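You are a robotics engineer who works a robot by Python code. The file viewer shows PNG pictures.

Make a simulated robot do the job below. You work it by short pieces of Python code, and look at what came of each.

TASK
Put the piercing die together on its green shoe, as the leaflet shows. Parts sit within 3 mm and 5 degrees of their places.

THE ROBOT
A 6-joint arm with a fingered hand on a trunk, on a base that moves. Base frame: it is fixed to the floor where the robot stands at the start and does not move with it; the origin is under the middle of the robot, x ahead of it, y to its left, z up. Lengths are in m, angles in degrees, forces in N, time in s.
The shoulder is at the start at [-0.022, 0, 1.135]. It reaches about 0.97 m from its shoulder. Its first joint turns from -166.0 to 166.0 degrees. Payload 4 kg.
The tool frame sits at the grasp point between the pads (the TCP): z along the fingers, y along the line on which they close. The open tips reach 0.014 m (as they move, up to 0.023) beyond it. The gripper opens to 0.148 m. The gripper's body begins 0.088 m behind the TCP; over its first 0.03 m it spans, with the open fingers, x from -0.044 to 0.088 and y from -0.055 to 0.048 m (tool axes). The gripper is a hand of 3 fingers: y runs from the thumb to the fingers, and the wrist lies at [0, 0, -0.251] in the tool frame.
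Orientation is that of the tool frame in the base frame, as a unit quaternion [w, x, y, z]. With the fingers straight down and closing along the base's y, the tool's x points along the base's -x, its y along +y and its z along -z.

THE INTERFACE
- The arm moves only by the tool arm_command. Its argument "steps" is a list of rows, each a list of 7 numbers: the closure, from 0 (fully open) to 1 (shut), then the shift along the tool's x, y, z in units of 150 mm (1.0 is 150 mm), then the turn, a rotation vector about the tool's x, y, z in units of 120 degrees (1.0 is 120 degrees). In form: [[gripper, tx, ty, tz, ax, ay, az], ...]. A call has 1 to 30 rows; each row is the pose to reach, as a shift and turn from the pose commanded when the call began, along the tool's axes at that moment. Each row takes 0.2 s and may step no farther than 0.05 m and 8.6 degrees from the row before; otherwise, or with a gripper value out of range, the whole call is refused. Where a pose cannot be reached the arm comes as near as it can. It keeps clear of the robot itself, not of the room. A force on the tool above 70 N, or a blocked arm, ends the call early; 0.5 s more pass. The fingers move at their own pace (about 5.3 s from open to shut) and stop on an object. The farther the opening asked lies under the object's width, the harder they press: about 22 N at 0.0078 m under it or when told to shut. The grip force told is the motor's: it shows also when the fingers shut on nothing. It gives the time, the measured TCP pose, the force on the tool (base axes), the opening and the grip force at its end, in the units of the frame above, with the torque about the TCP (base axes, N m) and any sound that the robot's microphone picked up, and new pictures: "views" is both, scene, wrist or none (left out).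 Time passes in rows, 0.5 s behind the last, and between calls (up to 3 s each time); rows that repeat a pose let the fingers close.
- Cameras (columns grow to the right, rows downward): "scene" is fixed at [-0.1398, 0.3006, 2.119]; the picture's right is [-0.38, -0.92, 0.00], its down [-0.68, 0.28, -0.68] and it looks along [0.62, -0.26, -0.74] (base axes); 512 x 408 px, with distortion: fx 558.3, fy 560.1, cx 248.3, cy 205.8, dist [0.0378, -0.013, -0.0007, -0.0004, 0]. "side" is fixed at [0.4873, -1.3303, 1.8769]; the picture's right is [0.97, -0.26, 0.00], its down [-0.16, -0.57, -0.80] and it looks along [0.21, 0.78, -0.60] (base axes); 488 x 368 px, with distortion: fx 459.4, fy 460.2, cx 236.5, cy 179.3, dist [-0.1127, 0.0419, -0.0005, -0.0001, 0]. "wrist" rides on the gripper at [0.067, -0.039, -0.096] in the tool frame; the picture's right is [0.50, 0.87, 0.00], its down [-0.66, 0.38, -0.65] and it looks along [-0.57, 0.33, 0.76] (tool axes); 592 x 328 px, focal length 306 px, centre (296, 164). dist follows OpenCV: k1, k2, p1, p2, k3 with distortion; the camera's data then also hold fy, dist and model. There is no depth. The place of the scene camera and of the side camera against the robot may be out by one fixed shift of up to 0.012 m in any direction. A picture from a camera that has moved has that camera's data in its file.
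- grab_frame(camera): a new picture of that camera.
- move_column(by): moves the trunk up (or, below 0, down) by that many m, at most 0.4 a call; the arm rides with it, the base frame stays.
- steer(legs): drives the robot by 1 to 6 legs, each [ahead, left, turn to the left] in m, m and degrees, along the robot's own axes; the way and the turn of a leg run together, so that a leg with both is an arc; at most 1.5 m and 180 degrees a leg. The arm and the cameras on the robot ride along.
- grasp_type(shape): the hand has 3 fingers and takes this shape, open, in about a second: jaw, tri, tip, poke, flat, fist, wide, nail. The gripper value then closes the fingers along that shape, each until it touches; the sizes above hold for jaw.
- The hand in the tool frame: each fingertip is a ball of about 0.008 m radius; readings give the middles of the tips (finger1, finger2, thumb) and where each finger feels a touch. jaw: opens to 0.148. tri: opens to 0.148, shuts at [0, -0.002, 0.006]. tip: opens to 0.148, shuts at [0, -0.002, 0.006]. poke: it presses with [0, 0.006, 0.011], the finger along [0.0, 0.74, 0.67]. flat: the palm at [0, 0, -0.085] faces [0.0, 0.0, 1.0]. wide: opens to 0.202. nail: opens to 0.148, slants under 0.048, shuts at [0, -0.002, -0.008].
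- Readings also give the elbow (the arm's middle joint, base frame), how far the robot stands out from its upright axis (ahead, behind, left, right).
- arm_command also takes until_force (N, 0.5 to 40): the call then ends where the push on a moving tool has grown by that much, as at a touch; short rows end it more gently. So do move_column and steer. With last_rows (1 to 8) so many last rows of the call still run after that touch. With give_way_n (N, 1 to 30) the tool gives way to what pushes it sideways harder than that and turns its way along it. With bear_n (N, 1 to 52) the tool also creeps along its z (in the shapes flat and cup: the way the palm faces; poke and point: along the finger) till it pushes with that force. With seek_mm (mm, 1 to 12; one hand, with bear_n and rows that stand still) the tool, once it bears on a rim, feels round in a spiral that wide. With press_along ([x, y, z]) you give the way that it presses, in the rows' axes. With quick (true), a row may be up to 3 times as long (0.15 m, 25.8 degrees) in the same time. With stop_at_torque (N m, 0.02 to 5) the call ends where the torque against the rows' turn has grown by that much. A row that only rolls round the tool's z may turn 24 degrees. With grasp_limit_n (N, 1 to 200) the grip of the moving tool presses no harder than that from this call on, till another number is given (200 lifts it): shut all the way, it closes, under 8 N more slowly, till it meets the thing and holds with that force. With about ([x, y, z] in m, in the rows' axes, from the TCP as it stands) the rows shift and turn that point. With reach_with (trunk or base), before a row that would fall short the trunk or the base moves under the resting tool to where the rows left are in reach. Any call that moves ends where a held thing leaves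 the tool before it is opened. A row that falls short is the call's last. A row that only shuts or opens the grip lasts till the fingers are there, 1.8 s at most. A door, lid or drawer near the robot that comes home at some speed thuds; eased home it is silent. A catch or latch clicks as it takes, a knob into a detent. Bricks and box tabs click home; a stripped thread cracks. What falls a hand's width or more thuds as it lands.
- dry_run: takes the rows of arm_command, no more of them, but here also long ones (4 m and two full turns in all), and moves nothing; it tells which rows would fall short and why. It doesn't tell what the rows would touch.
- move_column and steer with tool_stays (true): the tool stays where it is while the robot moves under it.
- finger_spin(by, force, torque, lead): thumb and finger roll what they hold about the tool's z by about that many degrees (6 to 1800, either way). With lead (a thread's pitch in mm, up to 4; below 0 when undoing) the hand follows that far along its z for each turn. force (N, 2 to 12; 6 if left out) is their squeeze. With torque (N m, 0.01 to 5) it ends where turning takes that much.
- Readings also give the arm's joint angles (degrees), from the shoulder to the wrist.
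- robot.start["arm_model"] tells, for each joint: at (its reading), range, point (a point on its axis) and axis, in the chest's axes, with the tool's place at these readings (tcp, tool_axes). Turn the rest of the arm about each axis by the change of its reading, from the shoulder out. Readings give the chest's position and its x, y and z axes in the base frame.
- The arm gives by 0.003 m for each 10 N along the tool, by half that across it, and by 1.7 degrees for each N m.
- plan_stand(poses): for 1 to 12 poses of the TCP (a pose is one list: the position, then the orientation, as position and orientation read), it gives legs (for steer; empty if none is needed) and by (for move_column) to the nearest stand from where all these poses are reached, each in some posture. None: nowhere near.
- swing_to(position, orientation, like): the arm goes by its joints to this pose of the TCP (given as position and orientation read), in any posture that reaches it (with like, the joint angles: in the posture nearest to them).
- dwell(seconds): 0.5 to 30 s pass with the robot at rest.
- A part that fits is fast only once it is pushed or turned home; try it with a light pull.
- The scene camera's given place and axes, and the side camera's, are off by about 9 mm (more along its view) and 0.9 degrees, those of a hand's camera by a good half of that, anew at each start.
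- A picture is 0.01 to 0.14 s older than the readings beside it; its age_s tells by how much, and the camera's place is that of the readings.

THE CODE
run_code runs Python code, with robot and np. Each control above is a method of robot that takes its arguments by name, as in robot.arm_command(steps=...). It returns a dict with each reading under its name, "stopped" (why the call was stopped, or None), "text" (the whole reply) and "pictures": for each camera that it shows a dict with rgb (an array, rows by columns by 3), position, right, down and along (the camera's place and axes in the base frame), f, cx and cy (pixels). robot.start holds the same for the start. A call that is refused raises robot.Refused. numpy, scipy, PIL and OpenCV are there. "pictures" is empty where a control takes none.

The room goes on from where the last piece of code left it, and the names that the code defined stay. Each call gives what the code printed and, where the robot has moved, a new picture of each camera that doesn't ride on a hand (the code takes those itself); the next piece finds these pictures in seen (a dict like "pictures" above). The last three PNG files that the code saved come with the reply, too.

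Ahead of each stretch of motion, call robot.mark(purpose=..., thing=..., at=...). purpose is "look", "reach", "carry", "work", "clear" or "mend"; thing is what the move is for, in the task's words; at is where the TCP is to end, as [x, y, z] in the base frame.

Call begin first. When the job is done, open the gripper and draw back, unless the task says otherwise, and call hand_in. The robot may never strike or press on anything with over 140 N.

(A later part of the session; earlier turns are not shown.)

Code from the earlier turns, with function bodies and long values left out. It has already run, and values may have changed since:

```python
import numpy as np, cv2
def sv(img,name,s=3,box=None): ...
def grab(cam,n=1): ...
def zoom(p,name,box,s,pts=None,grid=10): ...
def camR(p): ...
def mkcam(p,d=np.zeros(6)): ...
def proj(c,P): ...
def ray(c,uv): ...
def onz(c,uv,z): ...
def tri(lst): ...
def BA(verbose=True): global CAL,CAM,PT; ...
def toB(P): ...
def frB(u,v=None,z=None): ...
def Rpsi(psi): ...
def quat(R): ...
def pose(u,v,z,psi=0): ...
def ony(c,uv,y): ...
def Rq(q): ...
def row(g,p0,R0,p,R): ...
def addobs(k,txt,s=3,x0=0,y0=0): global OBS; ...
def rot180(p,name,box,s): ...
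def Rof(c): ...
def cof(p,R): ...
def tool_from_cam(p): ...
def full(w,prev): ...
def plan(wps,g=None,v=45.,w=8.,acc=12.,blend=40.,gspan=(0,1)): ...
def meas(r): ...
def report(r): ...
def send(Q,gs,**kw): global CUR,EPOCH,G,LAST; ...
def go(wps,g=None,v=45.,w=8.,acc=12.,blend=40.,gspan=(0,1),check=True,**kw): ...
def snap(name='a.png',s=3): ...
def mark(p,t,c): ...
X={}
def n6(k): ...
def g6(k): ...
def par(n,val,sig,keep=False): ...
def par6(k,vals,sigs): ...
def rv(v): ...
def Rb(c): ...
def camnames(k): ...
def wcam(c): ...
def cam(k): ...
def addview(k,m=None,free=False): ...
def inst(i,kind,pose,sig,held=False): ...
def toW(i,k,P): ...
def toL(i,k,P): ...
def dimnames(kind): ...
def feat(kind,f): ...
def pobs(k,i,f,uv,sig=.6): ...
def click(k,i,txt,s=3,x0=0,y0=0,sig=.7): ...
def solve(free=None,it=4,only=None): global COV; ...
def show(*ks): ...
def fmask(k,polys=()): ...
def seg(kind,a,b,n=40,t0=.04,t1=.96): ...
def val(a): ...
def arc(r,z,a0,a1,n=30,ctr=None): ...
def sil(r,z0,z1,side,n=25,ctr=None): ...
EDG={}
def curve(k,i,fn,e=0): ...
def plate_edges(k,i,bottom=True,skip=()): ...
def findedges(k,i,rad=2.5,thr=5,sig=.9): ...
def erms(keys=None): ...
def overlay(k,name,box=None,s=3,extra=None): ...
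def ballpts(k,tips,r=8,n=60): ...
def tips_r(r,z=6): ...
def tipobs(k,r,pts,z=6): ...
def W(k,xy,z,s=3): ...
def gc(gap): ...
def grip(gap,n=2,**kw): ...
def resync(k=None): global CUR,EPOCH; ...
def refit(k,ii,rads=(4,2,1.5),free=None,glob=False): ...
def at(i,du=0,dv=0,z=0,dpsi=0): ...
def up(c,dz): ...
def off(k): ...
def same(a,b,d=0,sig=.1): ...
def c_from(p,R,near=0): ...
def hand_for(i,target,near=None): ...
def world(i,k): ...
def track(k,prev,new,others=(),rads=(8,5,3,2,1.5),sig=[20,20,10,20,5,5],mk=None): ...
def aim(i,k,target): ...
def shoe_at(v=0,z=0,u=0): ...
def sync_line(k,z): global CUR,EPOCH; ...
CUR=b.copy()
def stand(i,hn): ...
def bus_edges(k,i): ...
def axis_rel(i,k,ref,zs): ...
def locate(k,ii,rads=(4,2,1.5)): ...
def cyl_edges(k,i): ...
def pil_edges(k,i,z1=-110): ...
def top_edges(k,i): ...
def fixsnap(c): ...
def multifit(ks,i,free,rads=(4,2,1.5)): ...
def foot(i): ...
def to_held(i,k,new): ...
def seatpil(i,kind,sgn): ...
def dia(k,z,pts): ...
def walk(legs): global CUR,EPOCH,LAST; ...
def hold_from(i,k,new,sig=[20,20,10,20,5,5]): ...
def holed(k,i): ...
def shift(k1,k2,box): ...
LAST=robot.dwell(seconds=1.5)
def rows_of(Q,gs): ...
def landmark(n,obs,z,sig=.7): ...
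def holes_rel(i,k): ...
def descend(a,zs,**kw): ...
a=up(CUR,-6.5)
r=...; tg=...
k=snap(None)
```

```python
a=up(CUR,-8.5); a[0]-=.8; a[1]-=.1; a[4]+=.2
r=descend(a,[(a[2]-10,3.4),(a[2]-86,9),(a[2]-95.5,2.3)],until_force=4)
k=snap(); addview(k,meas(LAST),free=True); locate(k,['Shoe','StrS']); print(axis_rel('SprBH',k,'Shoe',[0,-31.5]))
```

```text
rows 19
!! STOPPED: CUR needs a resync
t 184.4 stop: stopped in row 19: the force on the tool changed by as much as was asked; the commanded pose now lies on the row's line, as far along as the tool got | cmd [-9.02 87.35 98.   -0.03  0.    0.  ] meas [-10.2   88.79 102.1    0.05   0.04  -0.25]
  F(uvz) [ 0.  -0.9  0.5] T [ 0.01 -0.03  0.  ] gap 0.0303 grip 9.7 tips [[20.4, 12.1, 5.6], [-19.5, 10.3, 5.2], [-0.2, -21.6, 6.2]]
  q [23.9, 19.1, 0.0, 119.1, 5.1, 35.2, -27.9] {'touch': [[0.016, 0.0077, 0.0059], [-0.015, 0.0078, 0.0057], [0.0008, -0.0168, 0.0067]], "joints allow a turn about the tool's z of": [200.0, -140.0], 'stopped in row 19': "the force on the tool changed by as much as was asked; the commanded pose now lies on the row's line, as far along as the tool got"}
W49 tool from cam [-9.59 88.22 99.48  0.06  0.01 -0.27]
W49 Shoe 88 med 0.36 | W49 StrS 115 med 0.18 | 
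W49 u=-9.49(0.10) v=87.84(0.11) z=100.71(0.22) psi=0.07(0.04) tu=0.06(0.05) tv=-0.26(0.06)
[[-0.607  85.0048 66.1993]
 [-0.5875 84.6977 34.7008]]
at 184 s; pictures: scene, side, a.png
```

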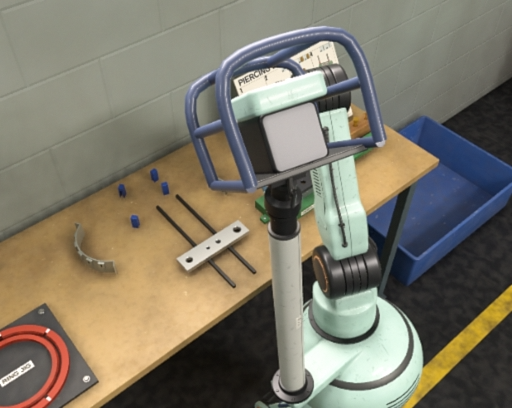

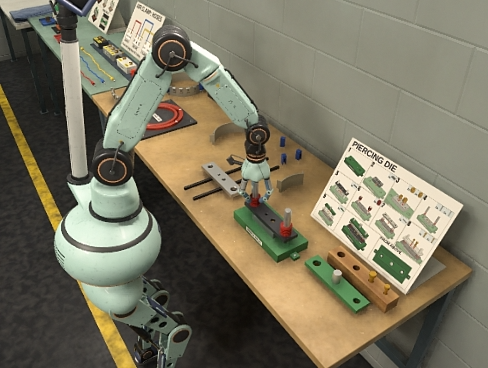

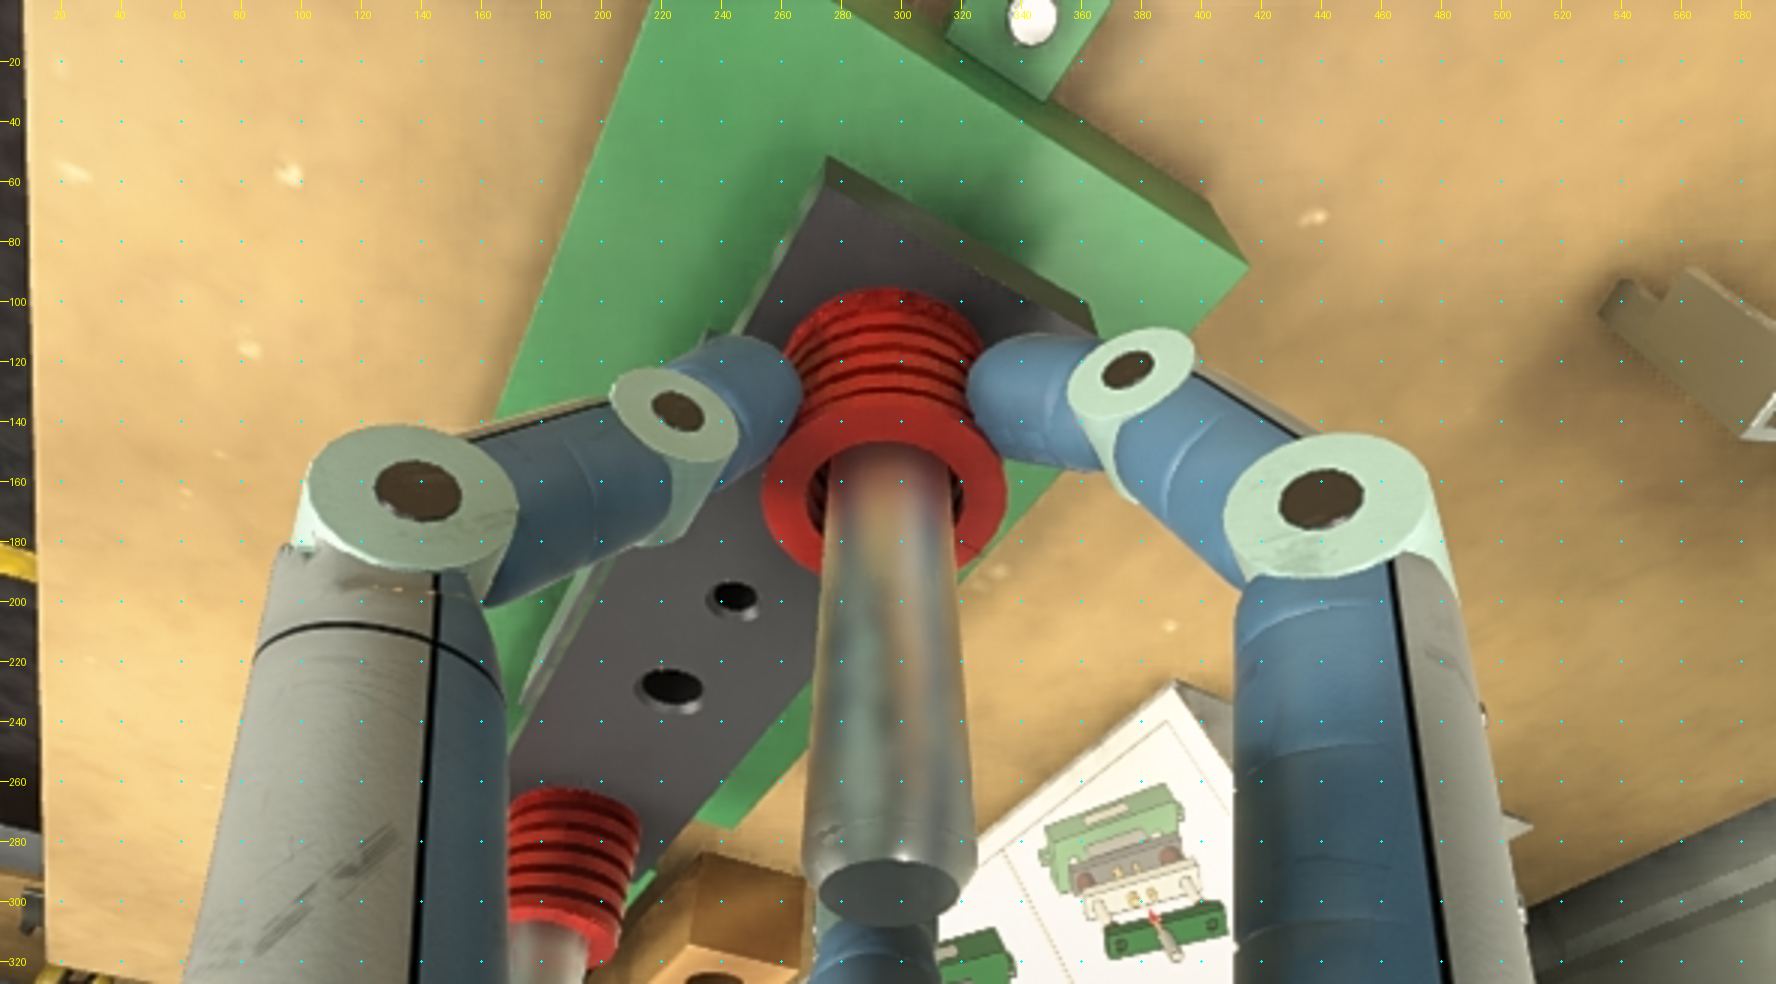

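```python
sync_line('W49',100.9)
mark('clear','second spring',up(CUR,110))
grip(52,n=1)
KS=snap(None); addview(KS,meas(LAST),free=True)
tg=at('Hol0',25.8,1.5,X['Hol0.z']+3.4)
mark('reach','punch holder',tg)
go([up(CUR,112),(20,260,205),up(tg,80),up(tg,30)],g=gc(111),gspan=(.15,.75),blend=32,acc=9,v=40)
k=snap(None); addview(k,meas(LAST)); EDG[(k,'Hol0')]=holed(k,'Hol0'); EDG[(k,'Shoe')]=plate_edges(k,'Shoe')
refit(k,['Hol0','Shoe'],rads=(5,3,1.5,1),free=['hol.rhL','hol.rhR','hol.rpR']); show(k,'hol'); overlay(k,'a.png')
locate(KS,['Shoe','StrS']); inst('SprLS','spr',shoe_at(v=X['g.p'],z=65.7),[3,3,.5,.01,.1,.1]); EDG[(KS,'SprLS')]=[cyl_edges(KS,'SprLS')[j] for j in(0,2,3,4)]
refit(KS,['SprLS'],rads=(3,2,1.5),free=n6('SprLS')); print(axis_rel('SprLS',KS,'Shoe',[0])); overlay(KS,'b.png')
```

```text
t 185.6 stop: None | cmd [ -9.02  87.35 100.9   -0.03   0.     0.  ] meas [-10.2   88.79 101.9    0.05   0.04  -0.25]
  F(uvz) [-0.3 -0.1  0.3] T [-0.01 -0.01 -0.02] gap 0.0515 grip 0.1 tips [[30.1, 16.9, 5.7], [-29.7, 17.2, 5.5], [0.9, -34.6, 6.0]]
  q [23.9, 19.1, 0.0, 119.2, 5.1, 35.2, -27.8] {'mean force': [-0.08, -0.22, 0.31], "joints allow a turn about the tool's z of": [200.0, -140.0]}
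W50 tool from cam [-9.59 88.19 99.2   0.05 -0.01 -0.28]
rows 15
t 188.9 stop: None | cmd [ 27.87 324.64  63.39  -0.09   0.     0.  ] meas [ 28.58 324.67  63.8    0.05   0.16  -0.02]
  F(uvz) [-0.7 -0.3 -0.5] T [-0.   -0.01 -0.01] gap 0.1106 grip 0.0 tips [[54.2, 31.5, 4.8], [-55.2, 31.9, 5.6], [-0.3, -63.4, 6.8]]
  q [-9.1, 24.1, 0.0, 118.0, -1.7, 31.0, 10.5] {"joints allow a turn about the tool's z of": [160.0, -180.0]}
W51 tool from cam [ 27.59 326.46  64.25   0.02   0.29   0.01]
W51 Hol0 165 med 0.11 | W51 Shoe 42 med 0.11 | 
W51 u=27.90(0.06) v=326.32(0.15) z=64.37(0.19) psi=0.03(0.04) tu=0.17(0.05) tv=0.01(0.06)
hol L=220.25(0.00) W=52.28(0.00) T=14.08(0.00) rhL=5.69(0.09) rhR=8.12(0.12) rpR=12.81(0.17) rpL=10.80(0.00)
W50 Shoe 82 med 0.29 | W50 StrS 129 med 0.15 | 
W50 u=-9.47(0.09) v=87.97(0.11) z=100.41(0.21) psi=0.07(0.04) tu=0.04(0.05) tv=-0.26(0.06)
W50 SprLS 56 med 0.37 | 
[[-0.4998 84.2432 65.9899]]
at 189 s; pictures: scene, side, a.png, b.png
```

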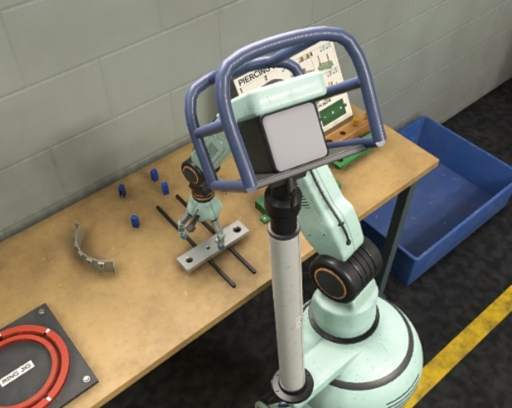

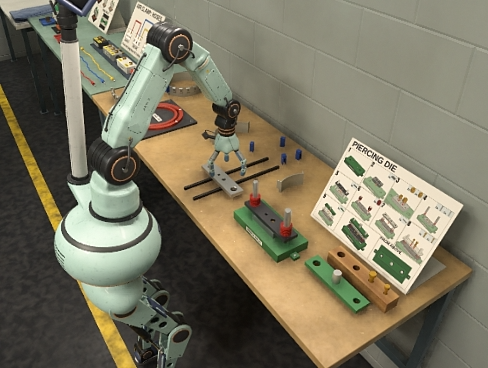

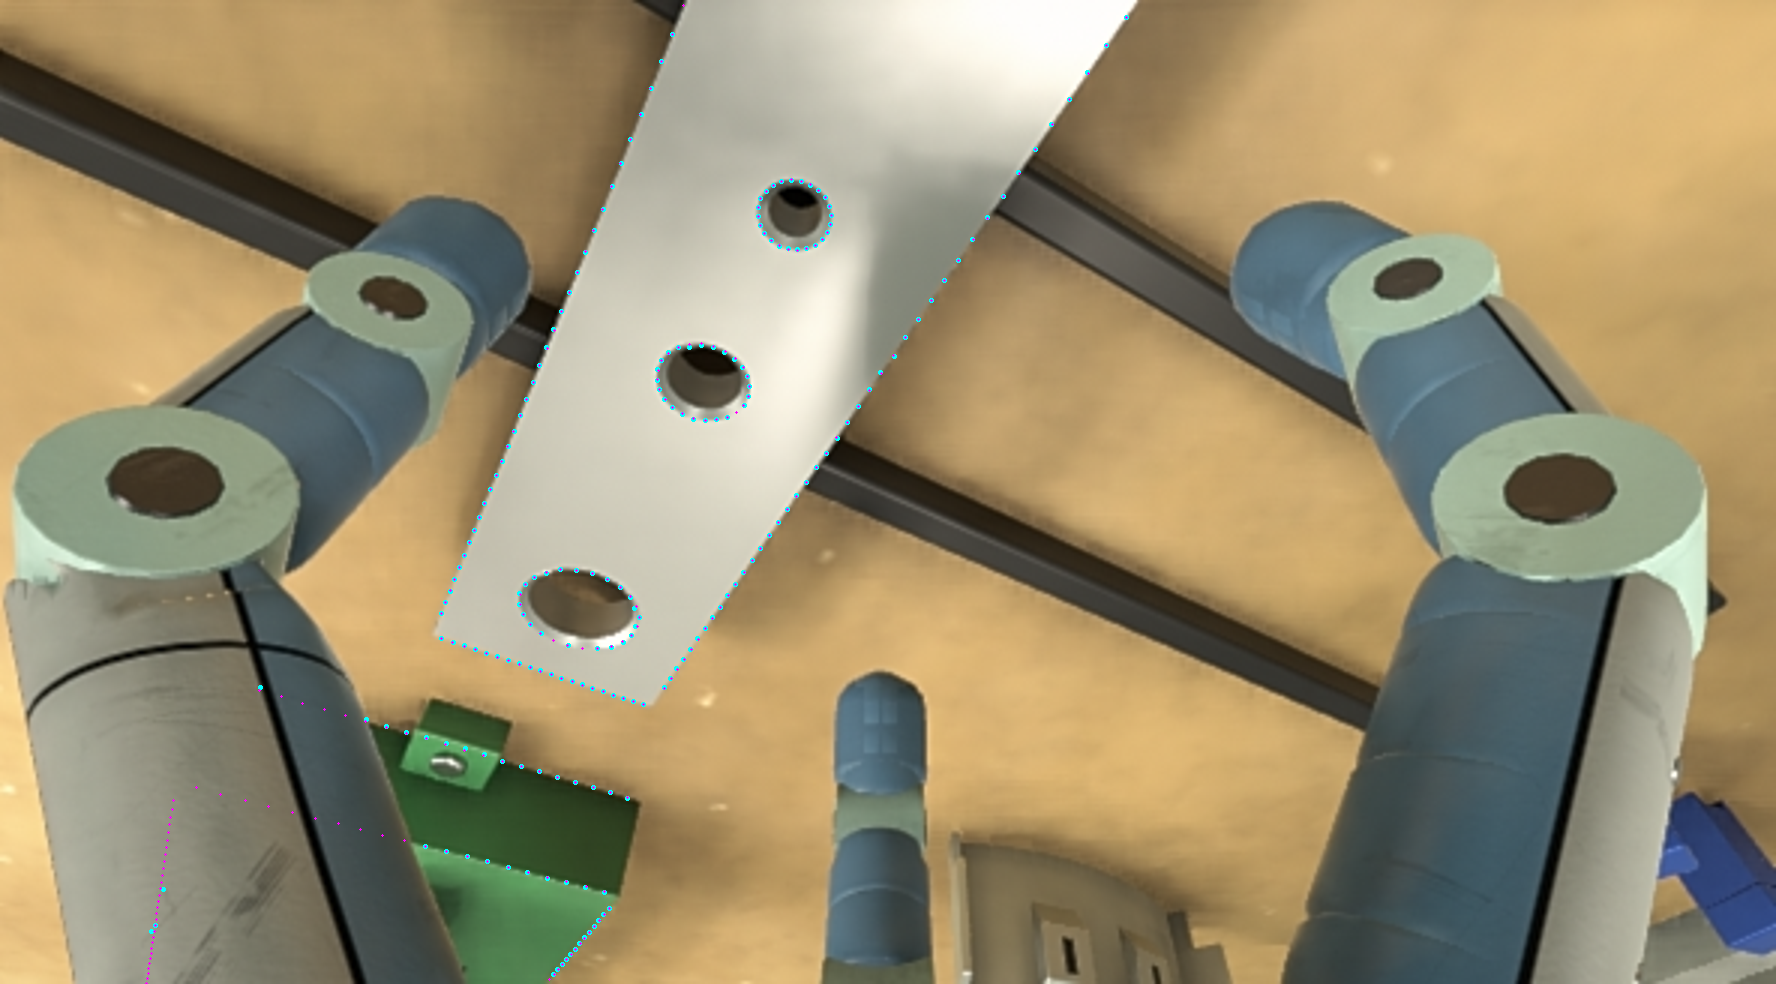

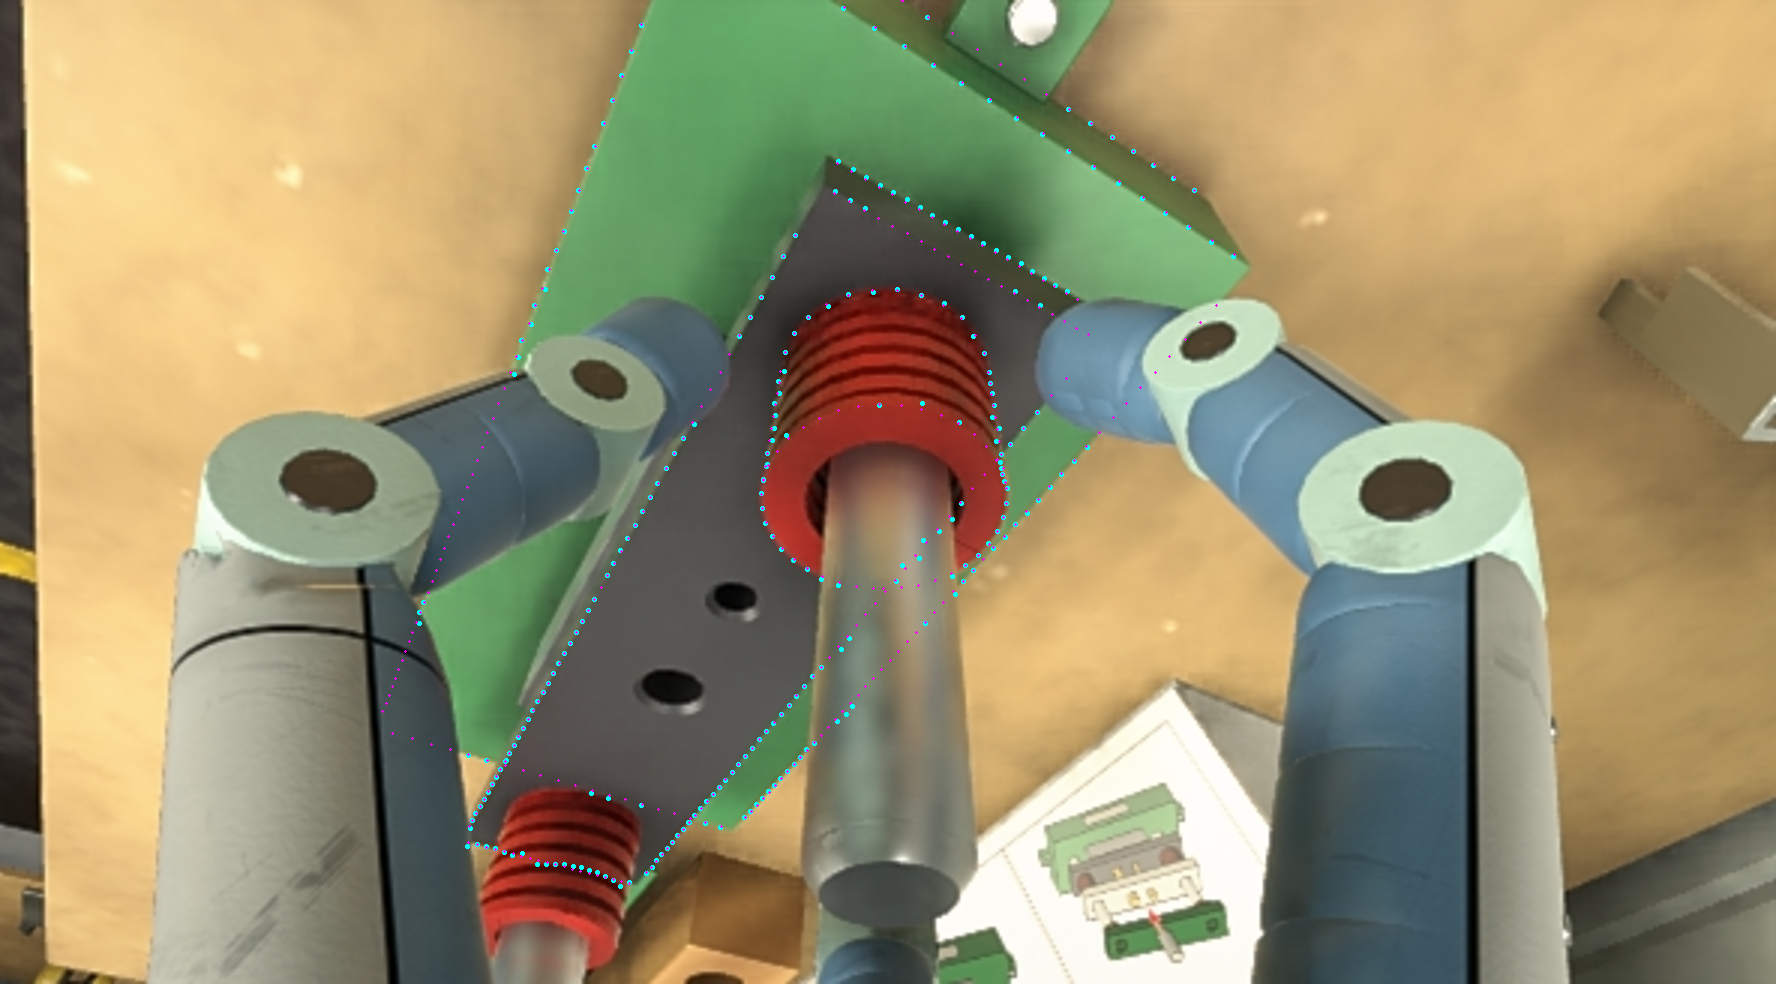

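```python
tg=at('Hol0',25.8,1.5,X['Hol0.z']+4.0)-off('W51'); print(tg)
go([up(tg,18),tg],v=12,acc=4,blend=6)
k=snap(None); addview(k,meas(LAST)); EDG[(k,'Hol0')]=holed(k,'Hol0'); refit(k,['Hol0'],rads=(5,3,1.5,1)); show(k)
e=at('Hol0',25.8,1.5,X['Hol0.z']+4.0)-g6(k); print('err',e)
assert e[2]<1.3 and abs(e[1])<1.6
r=grip(0,n=1,grasp_limit_n=8)
xt=max(abs(t[0]) for t in r['fingertips'][:2])*1000; nw=int(max(0,np.ceil((xt-25)/2.4))); print(xt,nw)
dz=list(np.linspace(0,.4,nw+1)[1:])+list((4.6-e[2])*np.array([.3,.75,1]))
r=send(np.array([up(CUR,-d) for d in dz]),np.ones(len(dz)))
k=snap(); addview(k,meas(LAST),free=True); hold_from('Hol0',k,'HolH'); track(k,'HolH','HolH1',mk=holed,rads=(6,4,2,1,1))
```

```text
[ 27.8427 322.9584  33.015   -0.2053   0.       0.    ]
rows 6
t 190.4 stop: None | cmd [ 27.84 322.96  33.01  -0.21   0.     0.  ] meas [ 28.3  323.4   34.     0.05   0.32  -0.05]
  F(uvz) [-0.1 -0.5 -0.1] T [ 0.02 -0.04  0.02] gap 0.1106 grip 0.0 tips [[54.2, 31.5, 4.8], [-55.2, 31.9, 5.6], [-0.3, -63.4, 6.8]]
  q [-8.7, 28.0, 0.0, 118.4, -1.8, 26.6, 10.3] {"joints allow a turn about the tool's z of": [160.0, -180.0]}
W52 tool from cam [ 26.54 324.64  32.21   0.13   0.25   0.  ]
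W52 Hol0 163 med 0.12 | 
W52 u=27.09(0.05) v=323.99(0.14) z=33.38(0.14) psi=0.06(0.04) tu=0.25(0.05) tv=-0.02(0.06)
err [ 0.7839  0.6533  0.6109 -0.1471 -0.246   0.0177]
t 195.1 stop: None | cmd [ 27.84 322.96  33.01  -0.21   0.     0.  ] meas [ 27.05 322.74  32.9    0.05   0.32  -0.05]
  F(uvz) [-1.8  1.5 -0.1] T [ 0.   -0.06  0.01] gap 0.0588 grip 8.3 tips [[0.3, 8.0, 4.9], [-26.5, 15.7, 4.5], [-0.1, -55.3, 5.9]]
  q [-8.8, 28.0, 0.0, 118.5, -1.8, 26.5, 10.3] {'mean force': [-0.02, 0.33, 0.12], 'touch': [[0.0008, 0.0017, 0.0042], None, [0.0, -0.0498, 0.0053]], "joints allow a turn about the tool's z of": [160.0, -180.0]}
26.5 1
t 196.1 stop: None | cmd [ 27.84 322.96  29.03  -0.21   0.     0.  ] meas [ 28.17 321.97  30.6   -0.37   0.25   0.04]
  F(uvz) [-1.1  1.7  5.7] T [0.03 0.19 0.06] gap 0.0585 grip 8.1 tips [[-1.0, 6.9, 4.2], [-26.8, 15.5, 4.4], [-0.3, -55.8, 5.4]]
  q [-8.7, 28.4, 0.0, 118.2, -1.7, 26.6, 10.5] {'touch': [[-0.0009, 0.0022, 0.0034], None, [-0.0004, -0.0504, 0.0046]], "joints allow a turn about the tool's z of": [160.0, -180.0]}
W53 tool from cam [ 27.9  324.3   31.13  -0.23   0.31   0.15]
W53 HolH1 98 med 0.19 | 
HolH1 u=-24.10(0.07) v=-0.87(0.44) z=-3.13(0.61) psi=-1.09(0.08) tu=-1.64(0.24) tv=-0.05(0.53)
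W53 u=28.04(0.65) v=323.13(0.65) z=30.87(0.65) psi=-0.30(0.06) tu=0.28(0.06) tv=0.10(0.06)
at 196 s; pictures: scene, side, a.png
```

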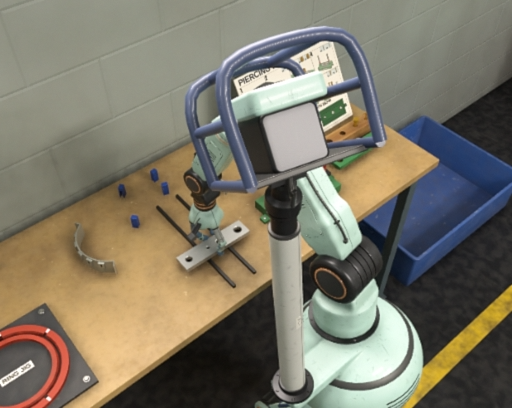

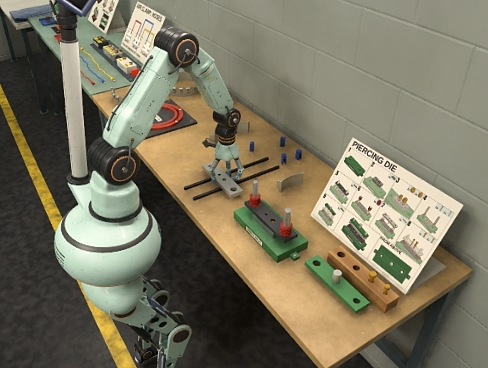

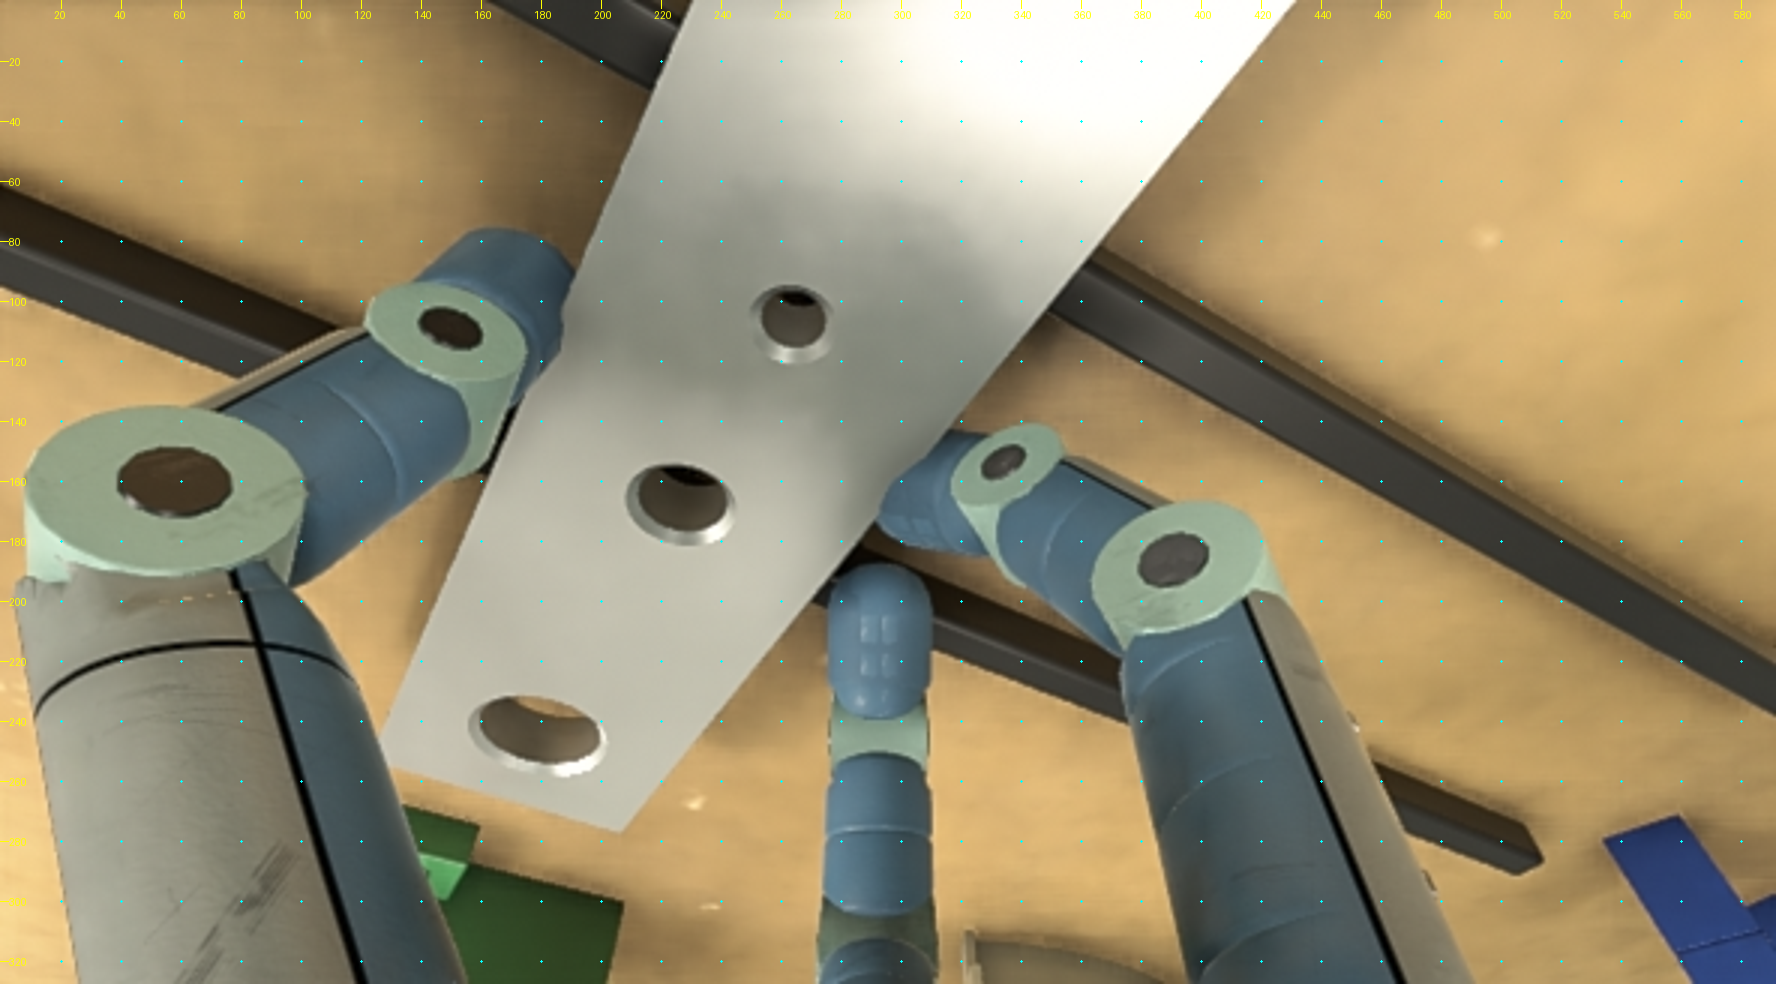

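```python
mark('mend','punch holder',CUR)
c=up(CUR,8.3); c[1]+=.6; c[0]+=.8
send(np.array([CUR+(c-CUR)*s for s in (.15,.3,.6,1,1,1)]),np.full(6,gc(105)))
if LAST['fingertips'][0][0]<.049: grip(105,n=1)
k=snap(None); addview(k,meas(LAST))
inst('Hol1','hol',g6('Hol0'),[3,3,.1,3,.03,.03]); EDG[(k,'Hol1')]=holed(k,'Hol1'); EDG[(k,'Shoe')]=plate_edges(k,'Shoe')
refit(k,['Hol1','Shoe'],rads=(6,4,2,1,1),free=n6('Hol1')); show(k,'Hol0','Hol1'); overlay(k,'a.png')
print(at('Hol1',25.8,1.5,X['Hol1.z']+6.4)-g6(k))
```

```text
t 197.3 stop: None | cmd [ 28.64 323.56  37.33  -0.21   0.     0.  ] meas [ 28.5  324.38  37.4   -0.37   0.32  -0.05]
  F(uvz) [0.9 0.8 1.1] T [-0.02 -0.04  0.03] gap 0.1075 grip 0.1 tips [[53.0, 31.0, 5.4], [-53.5, 31.2, 5.3], [-0.3, -59.5, 6.6]]
  q [-8.9, 27.4, 0.0, 118.3, -1.8, 27.3, 10.9] {'mean force': [-0.1, -0.24, 0.05], "joints allow a turn about the tool's z of": [160.0, -180.0]}
W54 tool from cam [ 27.18 325.57  36.82  -0.22   0.33   0.  ]
W54 Hol1 166 med 0.14 | W54 Shoe 16 med 0.10 | 
W54 u=28.36(0.36) v=324.60(0.39) z=37.73(0.17) psi=-0.27(0.06) tu=0.28(0.05) tv=-0.02(0.06)
Hol0 u=2.07(0.00) v=323.18(0.00) z=29.99(0.00) psi=-0.09(0.00) tu=-0.00(0.00) tv=0.00(0.00)
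Hol1 u=3.73(0.37) v=321.99(0.39) z=29.95(0.09) psi=-1.22(0.08) tu=0.00(0.03) tv=0.00(0.03)
[ 1.1951 -1.6681 -1.3822 -0.95   -0.2839  0.0173]
at 197 s; pictures: scene, side, a.png
```

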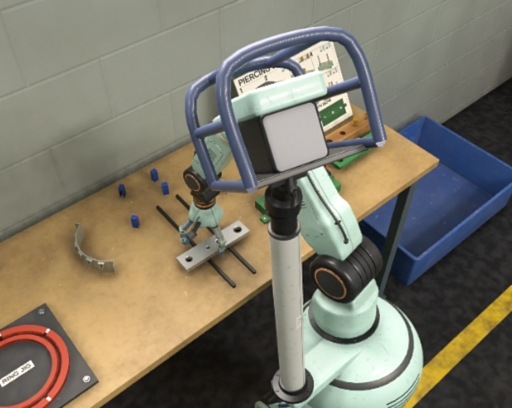

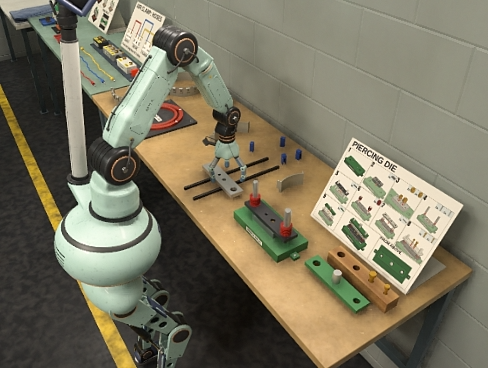

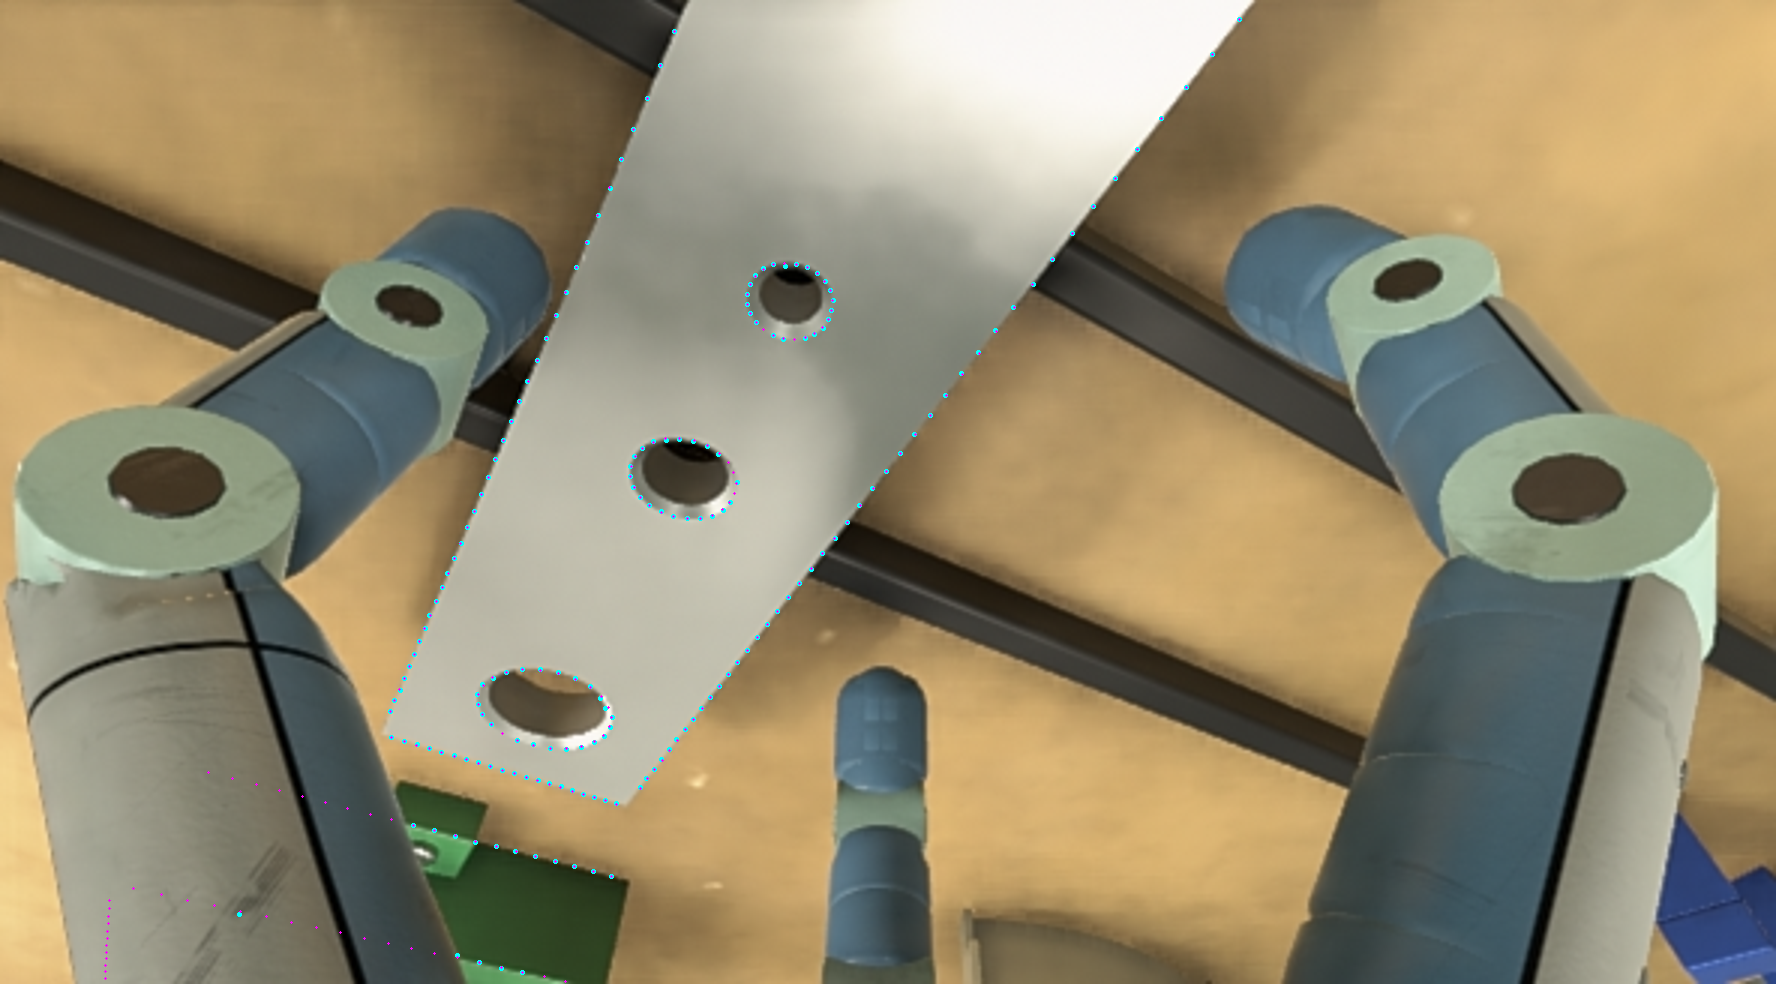

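```python
e=at('Hol1',25.8,1.5,X['Hol1.z']+6.2)-g6('W54'); e[4:]*=.8; c=CUR+e
dz=list(np.linspace(0,.7,13))+[2.2,4.6,6.6,6.8,6.8,6.8,6.8]
r=send(np.array([up(c,-d) for d in dz]),np.ones(len(dz)),grasp_limit_n=8)
k=snap(); addview(k,meas(LAST),free=True); hold_from('Hol1',k,'HolH'); track(k,'HolH','HolH2',mk=holed,rads=(6,4,2,1,1),sig=[5,5,5,2,.3,.5])
```

```text
t 201.8 stop: None | cmd [ 29.84 321.89  28.94  -1.16  -0.23   0.01] meas [ 29.74 322.32  29.5   -1.19   0.25   0.04]
  F(uvz) [0.3 1.2 0.1] T [-0.02  0.06  0.02] gap 0.0497 grip 7.8 tips [[5.7, 4.9, 4.7], [-7.0, 7.4, 5.0], [-0.4, -58.0, 6.9]]
  q [-8.6, 28.7, 0.0, 117.9, -1.8, 26.5, 11.4] {'mean force': [1.02, 0.95, 0.12], 'touch': [[0.0014, 0.001, 0.0043], [-0.0045, 0.0019, 0.0057], [-0.0001, -0.0526, 0.0059]], "joints allow a turn about the tool's z of": [160.0, -180.0]}
W55 tool from cam [ 28.62 324.16  29.29  -1.26   0.33   0.03]
W55 HolH2 144 med 0.11 | 
HolH2 u=-26.27(0.06) v=-1.93(0.19) z=0.56(0.20) psi=-0.11(0.06) tu=-0.26(0.09) tv=-0.01(0.33)
W55 u=29.18(0.65) v=323.24(0.65) z=29.39(0.65) psi=-1.23(0.06) tu=0.29(0.06) tv=0.03(0.06)
at 202 s; pictures: scene, side, a.png
```

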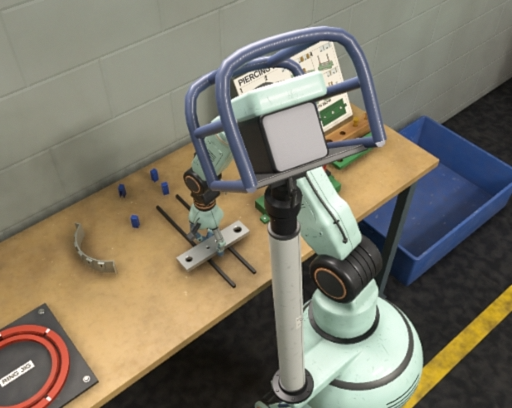

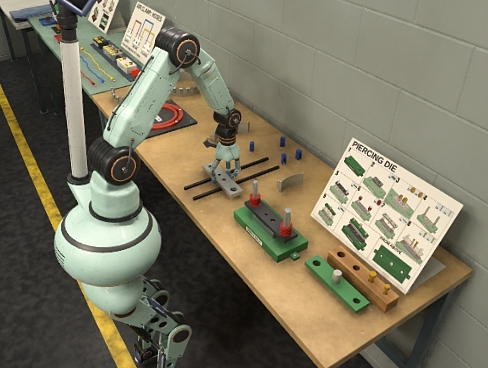

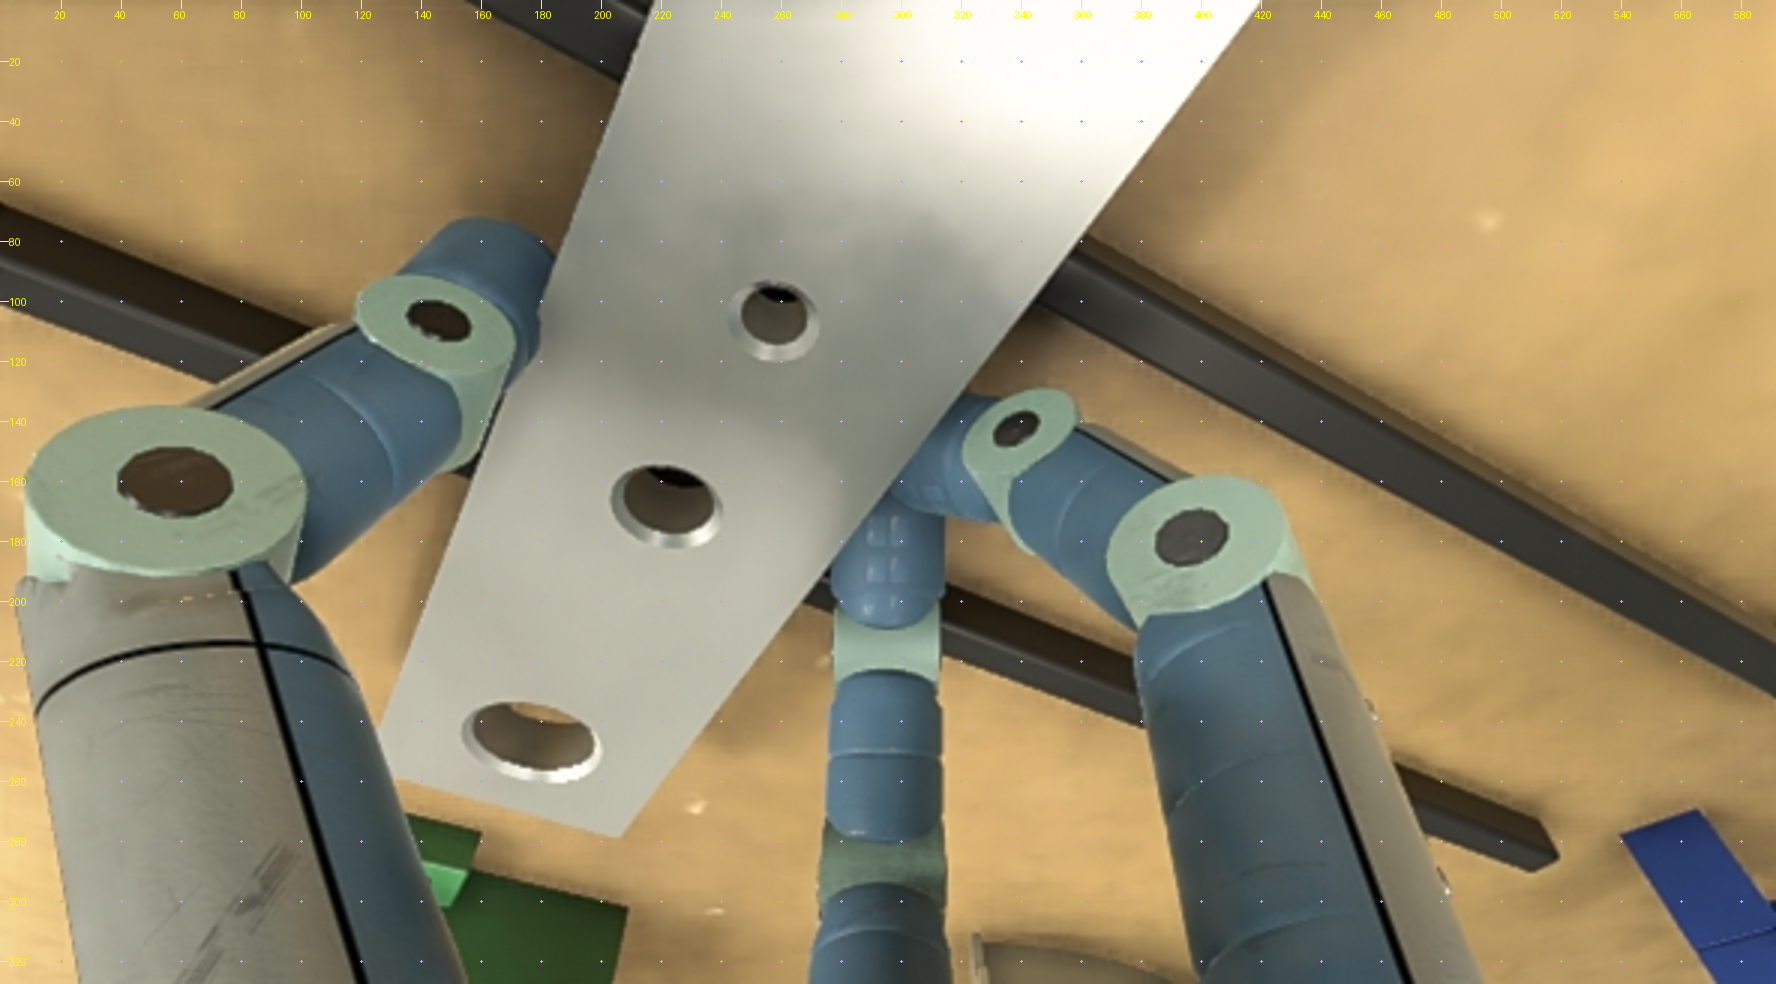

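```python
r=grip(0,n=6,grasp_limit_n=200)
mark('carry','punch holder',(18,5,117))
r=go([up(CUR,12)],v=3.5,acc=2)
k=snap(); addview(k,meas(LAST),free=True); track(k,'HolH2','HolH3',mk=holed,rads=(8,6,4,2,1,1))
l=g6('HolH3')
if not r['stopped'] and abs(l[4])<3 and l[2]>-1.8 and r['wrist_force'][2]<-9:
    tg=hand_for('HolH3',shoe_at(z=124+14+13),near=0); tg[2]+=2; tg[5]+=.3; tg[4]-=.3; print(tg)
    r=go([up(CUR,60),(20,250,205,tg[3],tg[4],tg[5]),up(tg,16),tg],v=34,acc=6,blend=25)
    k=snap(); addview(k,meas(LAST),free=True); track(k,'HolH3','HolH4',['Shoe'],mk=holed,rads=(8,6,4,2,1,1))
```

```text
t 203.3 stop: None | cmd [ 29.84 321.89  28.94  -1.16  -0.23   0.01] meas [ 29.49 322.5   29.3   -1.1    0.25   0.04]
  F(uvz) [-0.9  0.2 -0.4] T [0.06 0.02 0.03] gap 0.0483 grip 21.8 tips [[3.9, 4.9, 5.3], [-6.4, 5.0, 4.4], [0.5, -56.8, 6.0]]
  q [-8.6, 28.7, 0.0, 117.9, -1.7, 26.4, 11.3] {'mean force': [-1.01, 0.03, -0.14], 'touch': [[0.0017, 0.0019, 0.0048], None, [-0.0007, -0.0522, 0.0062]], "joints allow a turn about the tool's z of": [160.0, -180.0]}
rows 5
t 205.0 stop: None | cmd [ 29.84 321.89  40.94  -1.16  -0.23   0.01] meas [ 30.39 323.06  41.8   -1.1   -0.16   0.03]
  F(uvz) [ -0.    1.3 -10.8] T [-0.01 -0.28 -0.03] gap 0.0475 grip 22.0 tips [[4.0, 5.0, 6.1], [-6.4, 5.0, 4.4], [0.5, -56.8, 6.0]]
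  q [-8.9, 27.1, 0.0, 117.8, -2.7, 28.0, 12.5] {'touch': [[0.0023, 0.002, 0.0051], None, [-0.0001, -0.0519, 0.0063]], "joints allow a turn about the tool's z of": [160.0, -180.0]}
W56 tool from cam [ 29.58 323.61  40.84  -1.14  -0.19  -0.16]
W56 HolH3 143 med 0.09 | 
HolH3 u=-25.85(0.06) v=-2.15(0.21) z=-0.17(0.23) psi=-0.62(0.06) tu=-0.85(0.10) tv=0.16(0.45)
W56 u=29.99(0.65) v=323.34(0.65) z=41.32(0.65) psi=-1.12(0.06) tu=-0.18(0.06) tv=-0.07(0.06)
[ 17.5168   5.6651 188.7585   0.5831   0.5531   0.1464]
rows 19
t 209.2 stop: None | cmd [ 17.52   5.67 188.76   0.58   0.55   0.15] meas [ 17.59   4.4  187.5    0.62   0.85   0.2 ]
  F(uvz) [  0.2  -0.1 -11.7] T [ 0.01 -0.28  0.  ] gap 0.0475 grip 22.2 tips [[4.0, 5.0, 6.1], [-6.4, 5.0, 4.4], [0.5, -56.8, 6.0]]
  q [32.6, 18.7, 0.0, 102.0, 5.6, 54.0, -36.1] {'touch': [[0.0011, 0.0015, 0.0062], None, [0.0005, -0.0519, 0.0064]], "joints allow a turn about the tool's z of": [200.0, -130.0]}
W57 tool from cam [ 16.34   7.67 186.65   0.46   0.98   0.04]
W57 HolH4 144 med 0.15 | W57 Shoe 17 med 0.11 | 
HolH4 u=-25.84(0.06) v=-1.94(0.19) z=-0.25(0.23) psi=-0.33(0.06) tu=-1.17(0.10) tv=0.14(0.44)
W57 u=17.30(0.25) v=6.03(0.65) z=186.85(0.57) psi=0.54(0.06) tu=0.91(0.06) tv=0.11(0.06)
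at 209 s; pictures: scene, side, a.png
```

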